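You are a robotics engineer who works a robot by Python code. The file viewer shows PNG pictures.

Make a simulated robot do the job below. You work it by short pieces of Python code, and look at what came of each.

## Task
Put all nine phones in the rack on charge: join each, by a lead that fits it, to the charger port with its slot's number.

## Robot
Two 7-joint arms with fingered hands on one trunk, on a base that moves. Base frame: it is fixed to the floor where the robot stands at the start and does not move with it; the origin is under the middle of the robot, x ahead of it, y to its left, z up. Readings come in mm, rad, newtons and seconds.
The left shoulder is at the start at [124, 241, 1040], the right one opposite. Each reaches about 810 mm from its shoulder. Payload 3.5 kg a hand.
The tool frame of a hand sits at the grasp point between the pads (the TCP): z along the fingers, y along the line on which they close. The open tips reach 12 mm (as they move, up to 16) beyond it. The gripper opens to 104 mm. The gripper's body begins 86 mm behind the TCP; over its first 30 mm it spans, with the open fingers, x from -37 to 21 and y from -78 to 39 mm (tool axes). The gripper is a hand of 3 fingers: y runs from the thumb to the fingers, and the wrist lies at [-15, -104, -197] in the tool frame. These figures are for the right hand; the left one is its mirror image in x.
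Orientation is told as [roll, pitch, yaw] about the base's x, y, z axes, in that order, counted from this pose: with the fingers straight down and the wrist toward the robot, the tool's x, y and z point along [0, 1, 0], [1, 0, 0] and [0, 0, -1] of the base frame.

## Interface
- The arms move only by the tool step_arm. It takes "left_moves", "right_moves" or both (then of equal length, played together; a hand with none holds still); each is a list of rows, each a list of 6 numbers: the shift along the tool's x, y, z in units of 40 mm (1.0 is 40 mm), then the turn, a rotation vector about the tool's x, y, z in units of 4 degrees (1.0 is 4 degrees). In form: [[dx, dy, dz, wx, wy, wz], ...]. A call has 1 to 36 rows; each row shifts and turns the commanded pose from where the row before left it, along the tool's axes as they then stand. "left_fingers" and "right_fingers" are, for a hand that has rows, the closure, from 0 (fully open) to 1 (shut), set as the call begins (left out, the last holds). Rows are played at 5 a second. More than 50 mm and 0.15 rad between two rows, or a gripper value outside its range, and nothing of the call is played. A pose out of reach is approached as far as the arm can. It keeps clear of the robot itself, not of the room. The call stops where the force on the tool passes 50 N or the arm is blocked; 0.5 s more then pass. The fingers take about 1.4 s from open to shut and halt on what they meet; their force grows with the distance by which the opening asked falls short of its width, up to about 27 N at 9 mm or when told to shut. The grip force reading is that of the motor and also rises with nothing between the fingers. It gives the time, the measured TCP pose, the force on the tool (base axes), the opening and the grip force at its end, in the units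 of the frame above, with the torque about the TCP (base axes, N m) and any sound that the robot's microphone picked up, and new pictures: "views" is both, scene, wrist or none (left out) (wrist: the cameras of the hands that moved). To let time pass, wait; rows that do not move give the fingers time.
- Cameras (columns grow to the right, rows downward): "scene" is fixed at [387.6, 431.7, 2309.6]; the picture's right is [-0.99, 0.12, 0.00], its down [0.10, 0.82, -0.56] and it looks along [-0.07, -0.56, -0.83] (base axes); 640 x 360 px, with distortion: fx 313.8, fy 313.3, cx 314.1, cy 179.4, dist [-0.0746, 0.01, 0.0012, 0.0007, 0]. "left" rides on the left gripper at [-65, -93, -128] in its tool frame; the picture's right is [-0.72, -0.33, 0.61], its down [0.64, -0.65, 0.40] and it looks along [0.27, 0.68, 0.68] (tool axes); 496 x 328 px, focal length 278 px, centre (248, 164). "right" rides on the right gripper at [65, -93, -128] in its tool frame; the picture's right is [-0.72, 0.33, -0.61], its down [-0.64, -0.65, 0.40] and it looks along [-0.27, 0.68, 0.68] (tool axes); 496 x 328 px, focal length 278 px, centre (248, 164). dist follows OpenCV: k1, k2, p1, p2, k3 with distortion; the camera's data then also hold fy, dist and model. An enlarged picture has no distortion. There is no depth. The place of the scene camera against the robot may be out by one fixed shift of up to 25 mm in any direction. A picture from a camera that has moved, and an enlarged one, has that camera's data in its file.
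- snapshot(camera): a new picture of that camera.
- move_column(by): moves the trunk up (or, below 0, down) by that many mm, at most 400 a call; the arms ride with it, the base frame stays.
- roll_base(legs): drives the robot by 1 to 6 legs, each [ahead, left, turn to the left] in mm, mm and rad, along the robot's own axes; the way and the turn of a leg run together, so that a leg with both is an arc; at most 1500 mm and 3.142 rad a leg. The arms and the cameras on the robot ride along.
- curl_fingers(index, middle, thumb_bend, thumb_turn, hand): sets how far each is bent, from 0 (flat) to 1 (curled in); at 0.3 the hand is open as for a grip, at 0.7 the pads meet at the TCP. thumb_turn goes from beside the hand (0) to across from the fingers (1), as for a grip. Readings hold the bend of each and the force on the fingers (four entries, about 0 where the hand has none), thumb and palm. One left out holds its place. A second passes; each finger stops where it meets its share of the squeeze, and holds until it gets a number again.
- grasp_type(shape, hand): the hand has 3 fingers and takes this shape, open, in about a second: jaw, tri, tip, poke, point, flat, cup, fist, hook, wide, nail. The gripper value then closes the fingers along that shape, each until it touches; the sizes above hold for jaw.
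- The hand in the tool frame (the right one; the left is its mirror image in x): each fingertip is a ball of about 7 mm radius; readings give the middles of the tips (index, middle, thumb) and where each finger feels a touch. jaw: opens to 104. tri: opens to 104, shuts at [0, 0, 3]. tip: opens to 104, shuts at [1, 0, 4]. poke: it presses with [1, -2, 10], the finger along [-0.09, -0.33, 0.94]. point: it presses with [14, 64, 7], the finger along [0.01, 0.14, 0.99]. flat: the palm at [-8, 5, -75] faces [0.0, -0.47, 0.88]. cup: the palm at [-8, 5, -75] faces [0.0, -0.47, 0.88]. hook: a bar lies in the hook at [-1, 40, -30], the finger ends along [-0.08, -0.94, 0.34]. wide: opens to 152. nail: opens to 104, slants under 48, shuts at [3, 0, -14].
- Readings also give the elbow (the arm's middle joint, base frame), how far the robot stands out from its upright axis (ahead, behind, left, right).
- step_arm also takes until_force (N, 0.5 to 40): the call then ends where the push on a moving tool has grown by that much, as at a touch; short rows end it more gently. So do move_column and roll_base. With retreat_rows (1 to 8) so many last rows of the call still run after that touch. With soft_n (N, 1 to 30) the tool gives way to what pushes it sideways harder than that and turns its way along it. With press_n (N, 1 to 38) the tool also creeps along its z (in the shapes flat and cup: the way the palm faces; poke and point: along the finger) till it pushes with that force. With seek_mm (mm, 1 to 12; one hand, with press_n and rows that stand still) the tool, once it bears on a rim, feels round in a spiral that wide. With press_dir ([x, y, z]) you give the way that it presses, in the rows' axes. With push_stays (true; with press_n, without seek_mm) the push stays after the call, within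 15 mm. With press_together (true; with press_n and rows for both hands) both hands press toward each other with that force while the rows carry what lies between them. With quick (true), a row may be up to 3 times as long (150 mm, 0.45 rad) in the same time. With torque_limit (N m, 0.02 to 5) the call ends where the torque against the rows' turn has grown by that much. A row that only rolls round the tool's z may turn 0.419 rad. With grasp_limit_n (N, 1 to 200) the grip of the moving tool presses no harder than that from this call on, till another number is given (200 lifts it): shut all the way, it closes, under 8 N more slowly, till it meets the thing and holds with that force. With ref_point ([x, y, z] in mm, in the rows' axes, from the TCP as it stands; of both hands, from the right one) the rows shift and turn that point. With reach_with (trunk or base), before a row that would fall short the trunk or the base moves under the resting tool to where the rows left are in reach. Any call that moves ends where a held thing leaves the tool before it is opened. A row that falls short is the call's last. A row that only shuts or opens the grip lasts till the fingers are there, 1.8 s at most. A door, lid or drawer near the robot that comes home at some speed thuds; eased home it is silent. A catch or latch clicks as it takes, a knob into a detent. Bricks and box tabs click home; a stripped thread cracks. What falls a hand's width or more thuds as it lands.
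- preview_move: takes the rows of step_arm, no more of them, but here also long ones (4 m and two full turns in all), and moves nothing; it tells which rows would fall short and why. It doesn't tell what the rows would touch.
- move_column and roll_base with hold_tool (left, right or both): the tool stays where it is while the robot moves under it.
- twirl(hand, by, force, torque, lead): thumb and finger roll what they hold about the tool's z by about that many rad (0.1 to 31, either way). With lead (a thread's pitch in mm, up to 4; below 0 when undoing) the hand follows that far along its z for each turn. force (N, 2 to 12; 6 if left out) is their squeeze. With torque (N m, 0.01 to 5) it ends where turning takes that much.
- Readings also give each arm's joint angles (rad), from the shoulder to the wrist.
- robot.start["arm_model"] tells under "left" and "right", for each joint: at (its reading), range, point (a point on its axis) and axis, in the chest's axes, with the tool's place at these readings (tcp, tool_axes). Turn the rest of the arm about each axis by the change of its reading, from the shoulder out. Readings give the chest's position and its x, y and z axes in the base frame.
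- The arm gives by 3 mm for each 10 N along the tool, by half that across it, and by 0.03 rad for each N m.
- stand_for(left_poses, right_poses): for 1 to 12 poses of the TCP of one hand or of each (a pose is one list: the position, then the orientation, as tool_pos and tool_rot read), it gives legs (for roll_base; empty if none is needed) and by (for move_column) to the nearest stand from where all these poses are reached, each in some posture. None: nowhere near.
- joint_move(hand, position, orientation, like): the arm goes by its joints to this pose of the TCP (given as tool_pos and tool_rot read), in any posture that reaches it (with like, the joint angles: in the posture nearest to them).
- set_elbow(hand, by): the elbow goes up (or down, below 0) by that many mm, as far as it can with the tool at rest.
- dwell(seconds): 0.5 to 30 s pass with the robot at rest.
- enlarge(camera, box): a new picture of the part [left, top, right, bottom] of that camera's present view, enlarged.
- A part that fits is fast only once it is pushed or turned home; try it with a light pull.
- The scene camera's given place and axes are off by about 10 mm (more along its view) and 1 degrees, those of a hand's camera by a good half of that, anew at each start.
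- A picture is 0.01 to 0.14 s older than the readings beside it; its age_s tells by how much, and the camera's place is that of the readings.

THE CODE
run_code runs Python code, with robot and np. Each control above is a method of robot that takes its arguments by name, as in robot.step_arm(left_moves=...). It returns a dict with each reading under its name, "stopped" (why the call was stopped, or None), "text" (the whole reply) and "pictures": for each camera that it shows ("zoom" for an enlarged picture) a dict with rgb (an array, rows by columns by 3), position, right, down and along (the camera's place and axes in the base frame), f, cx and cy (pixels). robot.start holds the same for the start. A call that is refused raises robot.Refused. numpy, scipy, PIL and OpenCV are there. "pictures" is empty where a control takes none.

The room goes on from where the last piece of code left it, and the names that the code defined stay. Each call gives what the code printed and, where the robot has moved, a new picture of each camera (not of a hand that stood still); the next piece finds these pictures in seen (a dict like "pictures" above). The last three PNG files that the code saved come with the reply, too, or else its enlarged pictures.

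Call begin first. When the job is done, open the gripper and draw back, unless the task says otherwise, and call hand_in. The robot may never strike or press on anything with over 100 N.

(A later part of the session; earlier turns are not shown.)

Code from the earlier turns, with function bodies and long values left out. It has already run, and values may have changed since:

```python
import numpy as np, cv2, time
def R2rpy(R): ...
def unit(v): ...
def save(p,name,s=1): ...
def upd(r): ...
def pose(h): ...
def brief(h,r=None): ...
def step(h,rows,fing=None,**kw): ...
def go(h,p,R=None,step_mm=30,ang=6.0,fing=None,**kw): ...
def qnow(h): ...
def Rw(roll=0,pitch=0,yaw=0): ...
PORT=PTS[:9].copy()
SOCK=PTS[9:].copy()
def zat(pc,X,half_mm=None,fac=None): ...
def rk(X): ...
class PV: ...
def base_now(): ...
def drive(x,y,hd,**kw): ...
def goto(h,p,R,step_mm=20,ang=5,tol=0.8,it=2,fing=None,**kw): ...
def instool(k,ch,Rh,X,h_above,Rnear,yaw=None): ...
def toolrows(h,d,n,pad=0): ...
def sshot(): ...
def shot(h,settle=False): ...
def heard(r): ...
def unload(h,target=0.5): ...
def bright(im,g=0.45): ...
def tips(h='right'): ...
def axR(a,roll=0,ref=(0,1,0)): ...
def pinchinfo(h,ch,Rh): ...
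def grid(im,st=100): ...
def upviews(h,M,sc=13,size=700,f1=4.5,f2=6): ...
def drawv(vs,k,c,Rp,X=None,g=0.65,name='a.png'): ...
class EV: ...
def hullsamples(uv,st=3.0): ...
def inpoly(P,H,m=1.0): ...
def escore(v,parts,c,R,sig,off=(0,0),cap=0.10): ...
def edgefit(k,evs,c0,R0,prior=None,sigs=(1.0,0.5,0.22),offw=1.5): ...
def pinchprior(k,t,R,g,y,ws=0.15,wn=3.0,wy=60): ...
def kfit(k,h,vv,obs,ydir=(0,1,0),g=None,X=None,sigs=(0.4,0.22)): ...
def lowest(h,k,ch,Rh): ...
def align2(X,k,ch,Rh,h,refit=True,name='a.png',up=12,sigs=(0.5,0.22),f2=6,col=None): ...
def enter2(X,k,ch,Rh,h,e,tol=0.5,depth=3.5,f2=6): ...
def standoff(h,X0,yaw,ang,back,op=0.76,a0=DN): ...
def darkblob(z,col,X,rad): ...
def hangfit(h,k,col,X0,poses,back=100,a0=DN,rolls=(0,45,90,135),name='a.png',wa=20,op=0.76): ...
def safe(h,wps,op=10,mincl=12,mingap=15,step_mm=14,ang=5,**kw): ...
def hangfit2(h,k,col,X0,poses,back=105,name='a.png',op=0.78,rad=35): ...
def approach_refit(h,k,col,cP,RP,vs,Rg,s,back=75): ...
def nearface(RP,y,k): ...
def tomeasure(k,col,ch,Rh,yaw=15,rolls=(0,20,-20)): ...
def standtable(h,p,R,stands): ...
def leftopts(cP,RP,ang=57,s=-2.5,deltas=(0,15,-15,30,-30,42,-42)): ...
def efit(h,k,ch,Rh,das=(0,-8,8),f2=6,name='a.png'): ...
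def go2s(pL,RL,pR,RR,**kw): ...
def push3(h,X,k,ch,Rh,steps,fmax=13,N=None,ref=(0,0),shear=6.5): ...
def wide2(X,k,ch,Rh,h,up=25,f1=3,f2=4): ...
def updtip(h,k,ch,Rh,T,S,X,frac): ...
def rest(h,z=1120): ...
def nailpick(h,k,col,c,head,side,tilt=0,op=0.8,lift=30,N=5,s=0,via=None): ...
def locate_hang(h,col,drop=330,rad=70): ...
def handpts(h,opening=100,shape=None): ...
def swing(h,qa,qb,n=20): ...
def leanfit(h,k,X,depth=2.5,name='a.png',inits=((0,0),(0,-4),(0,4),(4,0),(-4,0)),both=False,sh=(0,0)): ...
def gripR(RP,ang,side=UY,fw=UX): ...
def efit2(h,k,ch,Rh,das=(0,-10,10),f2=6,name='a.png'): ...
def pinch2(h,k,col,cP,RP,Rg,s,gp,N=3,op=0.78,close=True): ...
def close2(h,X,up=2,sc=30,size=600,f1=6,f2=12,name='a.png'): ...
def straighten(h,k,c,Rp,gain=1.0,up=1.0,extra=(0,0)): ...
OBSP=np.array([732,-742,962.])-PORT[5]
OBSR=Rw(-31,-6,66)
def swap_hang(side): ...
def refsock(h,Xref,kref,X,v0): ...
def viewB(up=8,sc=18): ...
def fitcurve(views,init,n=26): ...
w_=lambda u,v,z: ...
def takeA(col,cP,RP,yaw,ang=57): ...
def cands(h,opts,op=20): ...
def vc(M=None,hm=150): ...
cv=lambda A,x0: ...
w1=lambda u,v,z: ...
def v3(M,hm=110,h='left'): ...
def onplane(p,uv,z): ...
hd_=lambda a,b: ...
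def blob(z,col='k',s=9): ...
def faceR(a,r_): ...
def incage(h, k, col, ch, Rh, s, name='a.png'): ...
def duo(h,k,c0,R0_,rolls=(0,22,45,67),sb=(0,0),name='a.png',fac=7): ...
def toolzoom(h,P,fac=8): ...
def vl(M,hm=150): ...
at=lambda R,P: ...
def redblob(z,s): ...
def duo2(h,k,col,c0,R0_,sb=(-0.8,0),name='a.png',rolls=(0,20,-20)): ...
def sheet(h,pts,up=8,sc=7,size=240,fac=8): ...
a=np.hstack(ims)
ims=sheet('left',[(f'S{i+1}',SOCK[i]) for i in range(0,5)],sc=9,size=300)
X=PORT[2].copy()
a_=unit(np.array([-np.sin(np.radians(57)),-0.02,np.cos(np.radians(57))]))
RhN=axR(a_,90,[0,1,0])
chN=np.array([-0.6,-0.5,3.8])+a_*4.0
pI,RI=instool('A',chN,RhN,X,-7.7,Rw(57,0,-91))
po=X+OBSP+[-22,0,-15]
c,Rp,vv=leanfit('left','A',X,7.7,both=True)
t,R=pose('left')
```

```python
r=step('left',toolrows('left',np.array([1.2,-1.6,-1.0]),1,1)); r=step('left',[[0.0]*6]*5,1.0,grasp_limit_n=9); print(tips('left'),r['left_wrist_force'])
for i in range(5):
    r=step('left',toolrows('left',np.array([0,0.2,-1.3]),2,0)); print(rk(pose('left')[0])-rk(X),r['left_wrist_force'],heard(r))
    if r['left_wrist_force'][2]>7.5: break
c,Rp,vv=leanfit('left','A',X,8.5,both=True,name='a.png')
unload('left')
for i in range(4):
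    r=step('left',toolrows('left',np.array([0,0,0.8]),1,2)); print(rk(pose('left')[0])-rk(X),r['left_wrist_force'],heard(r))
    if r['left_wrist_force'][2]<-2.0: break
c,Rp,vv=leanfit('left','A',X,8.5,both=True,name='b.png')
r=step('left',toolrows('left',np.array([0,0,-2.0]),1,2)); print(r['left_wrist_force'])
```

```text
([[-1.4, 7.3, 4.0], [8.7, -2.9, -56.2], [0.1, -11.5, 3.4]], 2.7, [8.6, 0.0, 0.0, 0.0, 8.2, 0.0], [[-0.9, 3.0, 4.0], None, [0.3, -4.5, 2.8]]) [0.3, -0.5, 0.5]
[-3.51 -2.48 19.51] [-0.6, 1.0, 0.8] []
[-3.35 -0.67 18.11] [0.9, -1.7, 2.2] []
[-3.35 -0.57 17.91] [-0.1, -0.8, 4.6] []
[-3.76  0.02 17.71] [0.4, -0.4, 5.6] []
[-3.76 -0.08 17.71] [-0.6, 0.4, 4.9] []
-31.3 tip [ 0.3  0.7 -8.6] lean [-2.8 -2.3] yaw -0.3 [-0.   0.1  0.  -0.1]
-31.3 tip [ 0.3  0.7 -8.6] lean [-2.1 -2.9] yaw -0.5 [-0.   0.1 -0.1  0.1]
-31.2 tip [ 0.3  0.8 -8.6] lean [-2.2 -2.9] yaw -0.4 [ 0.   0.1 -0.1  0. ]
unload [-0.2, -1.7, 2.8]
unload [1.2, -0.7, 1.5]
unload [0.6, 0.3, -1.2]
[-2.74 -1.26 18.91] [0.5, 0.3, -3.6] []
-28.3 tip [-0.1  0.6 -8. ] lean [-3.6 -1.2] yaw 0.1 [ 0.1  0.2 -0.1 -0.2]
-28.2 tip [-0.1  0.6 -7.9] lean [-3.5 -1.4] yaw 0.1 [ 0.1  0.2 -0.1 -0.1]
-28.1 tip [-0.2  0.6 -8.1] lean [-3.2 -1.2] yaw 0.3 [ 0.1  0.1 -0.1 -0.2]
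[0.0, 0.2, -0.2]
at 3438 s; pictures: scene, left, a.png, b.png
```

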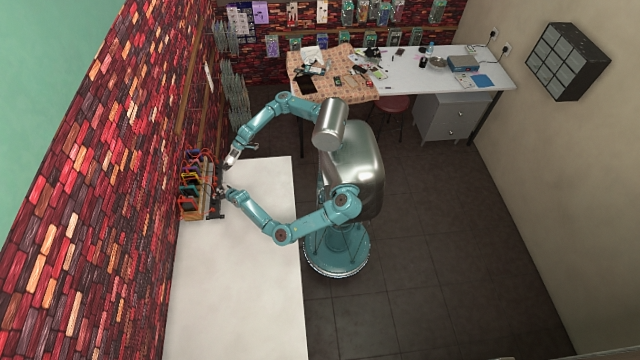

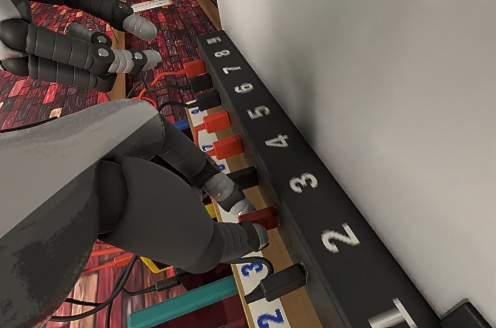

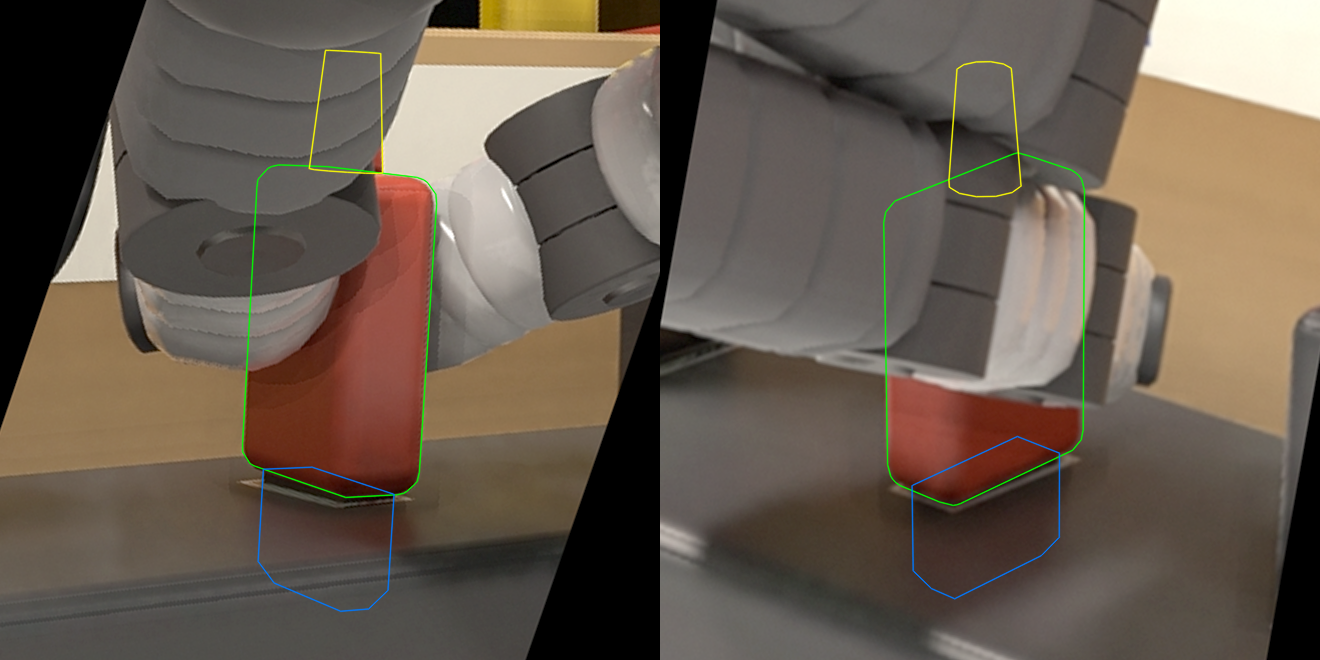

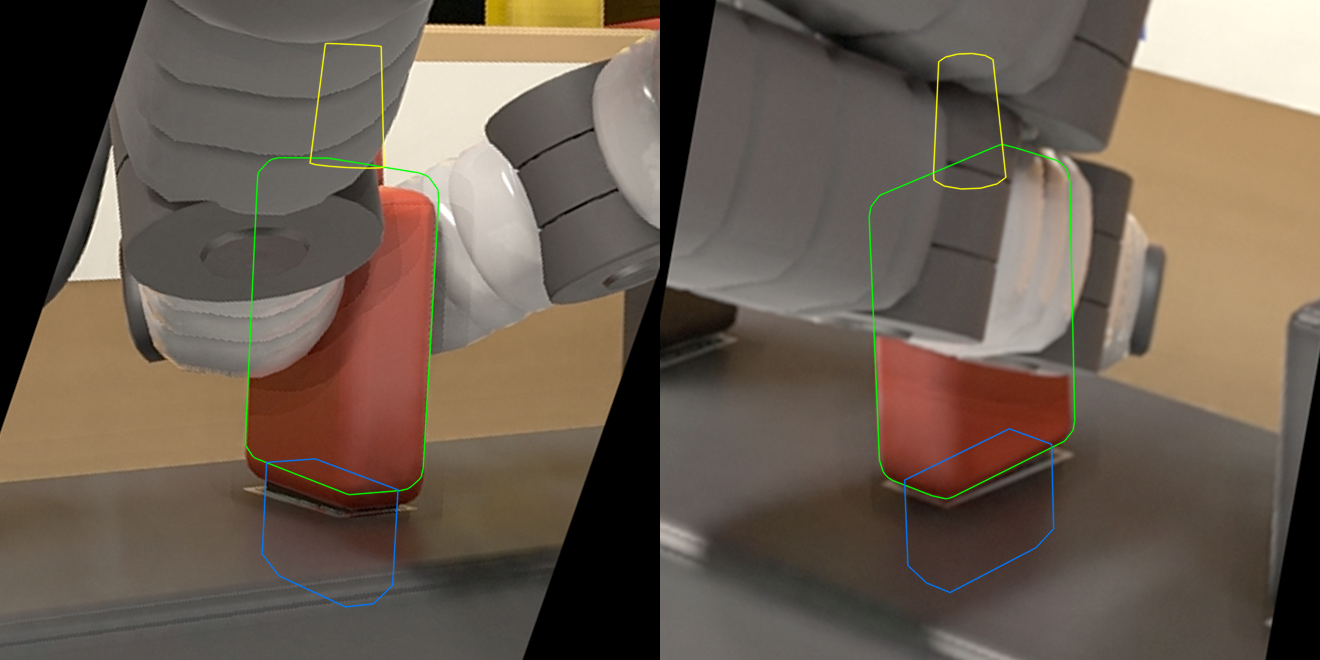

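```python
r=step('left',[[0.0]*6]*4,0.82); t,R=pose('left'); r=go('left',t-R[:,2]*70+[0,0,8],None,7,until_force=3); brief('left')
safe('right',[(po+[-70,-70,80],OBSR),(np.array([540,-740,1100.]),Rw(-35,-5,60))],op=20,step_mm=20)
safe('left',[(np.array([670,-490,1000.]),Rw(62,-6,-92)),(np.array([700,-555,1045.]),Rw(66,-6,-94))],op=20,step_mm=14,until_force=3)
ims=sheet('left',[('S5',SOCK[4]),('S6',SOCK[5]),('S8',SOCK[7])],up=4,sc=18,size=460); save(np.hstack(ims),'a.png')
```

```text
left t 3444.5 pos [ 716.6 -473.9  963.7] rpy [ 57.1  -1.1 -91.2] F [-0.2  0.7  0.1] w 16.9 gf 0.0 stop None
at 3454 s; pictures: scene, right, left, a.png
```

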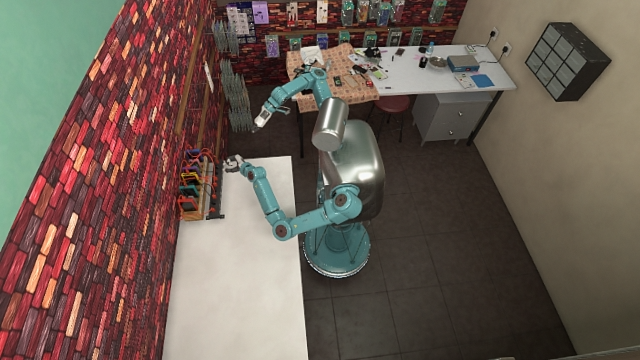

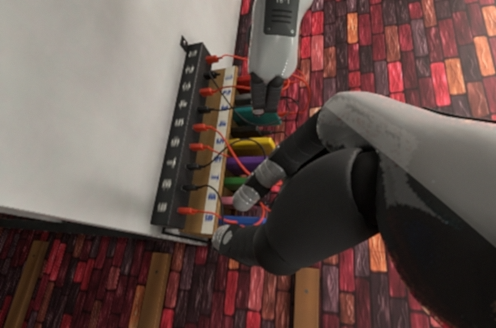

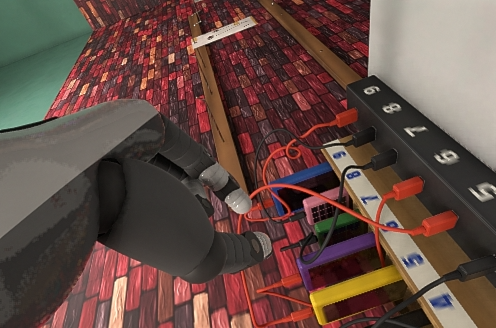

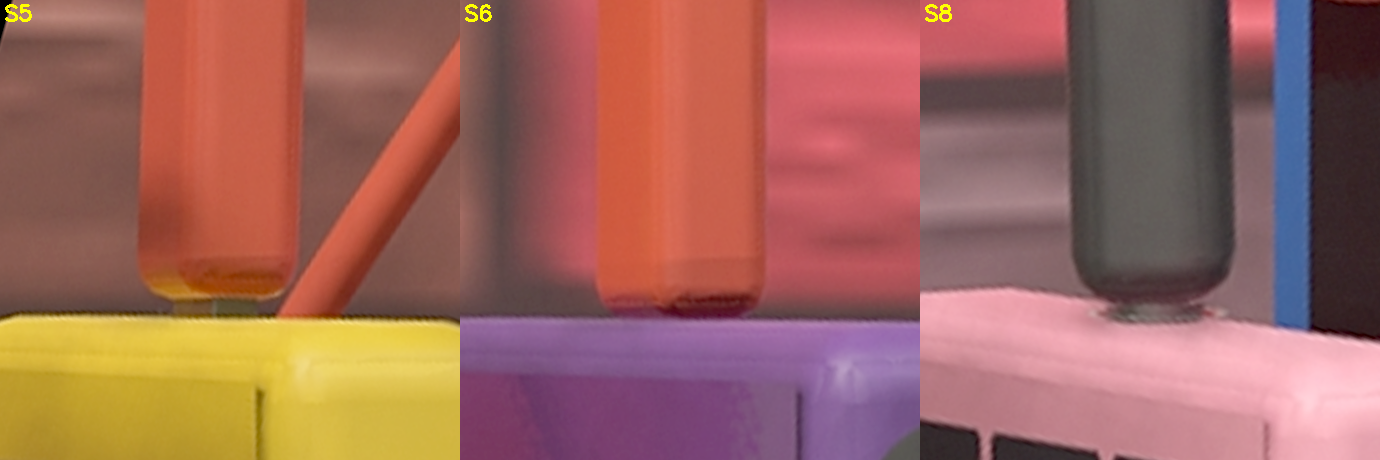

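```python
safe('left',[(np.array([620,-470,1090.]),Rw(55,-4,-85))],op=20,step_mm=18)
ov=zat(shot('left'),SOCK[4]+[-50,0,-40],half_mm=190)['rgb']
rest('left'); rest('right')
r=upd(robot.step_arm(left_moves=[[0.0]*6]*8,right_moves=[[0.0]*6]*8,left_fingers=0.0,right_fingers=0.0))
b=base_now(); drive(b[0]-120,b[1],0); upd(robot.dwell(seconds=5)); brief('left'); brief('right')
zs=zat(sshot(),SOCK[4]+[-50,0,-40],half_mm=200)['rgb']
save(np.hstack([cv2.resize(zs,(875,492)),cv2.resize(bright(ov,0.8),(744,492))]),'a.png',1.0)
ims=sheet('right',[(f'P{i+1}',PORT[i]) for i in range(9)],sc=5,size=170); save(np.hstack(ims),'b.png')
```

```text
base [-22.4, -431.1, -0.003] None
left t 3473.6 pos [ 448.  -227.1 1124.1] rpy [ 39.9   0.2 -70.2] F [ 1.1 -0.2 -0.2] w 100.6 gf 0.0 stop None
right t 3473.6 pos [ 449.8 -649.9 1121. ] rpy [-20.1   0.1  59.9] F [-0.6  0.   0.1] w 99.1 gf 0.1 stop None
at 3474 s; pictures: scene, right, left, a.png, b.png
```

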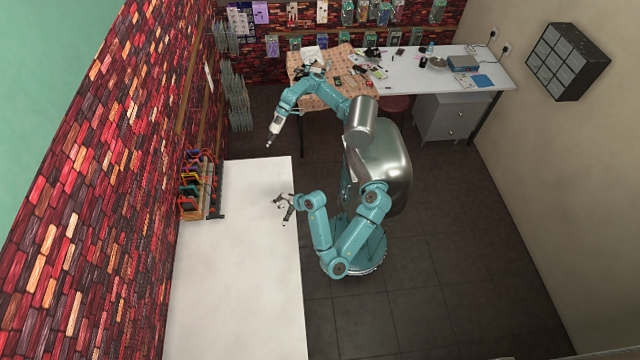

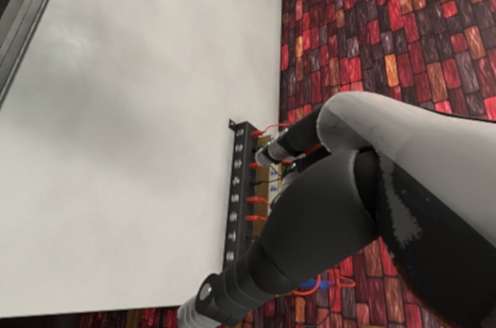

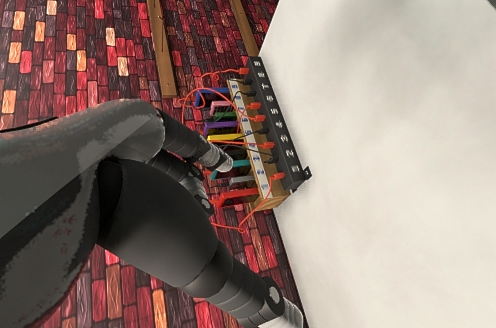

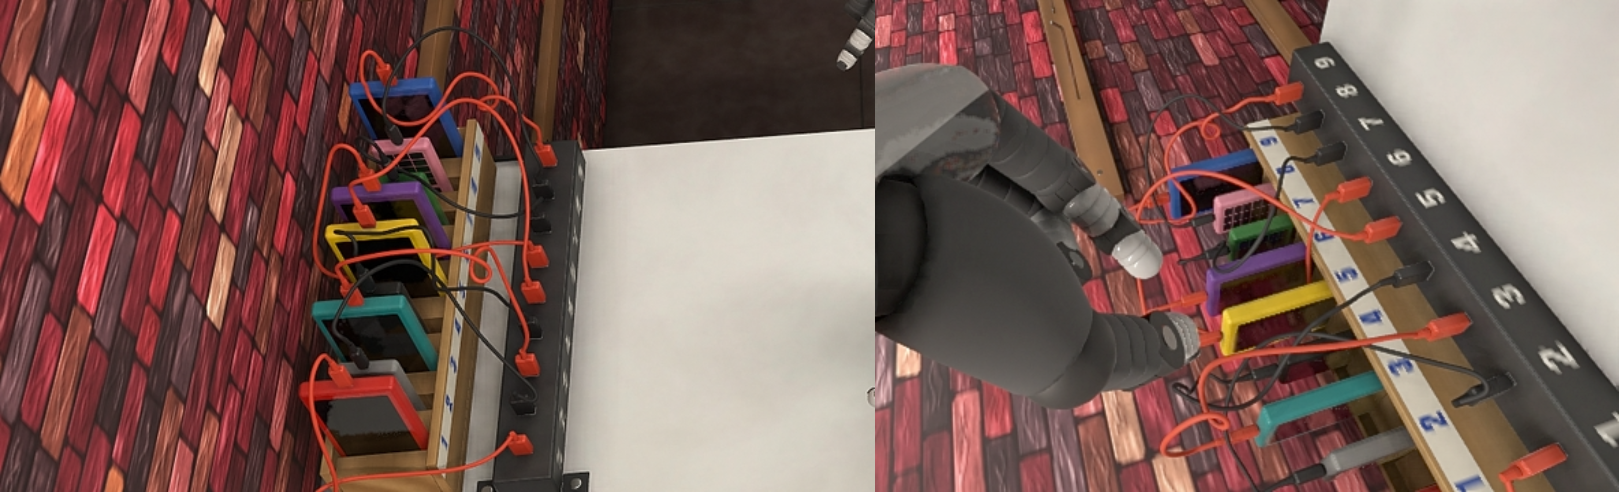

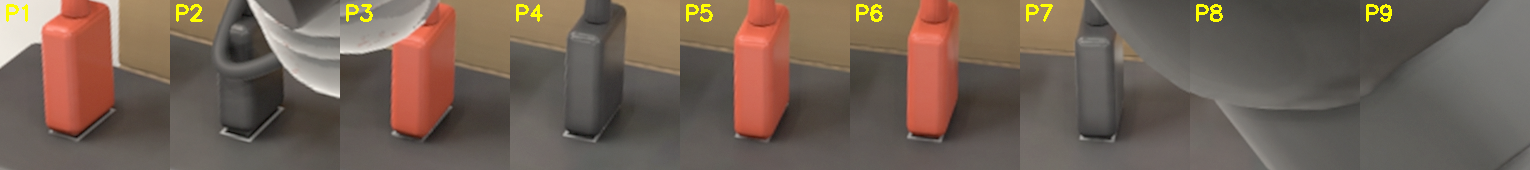

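Request:
hand_in()

```text
Handed in.
```

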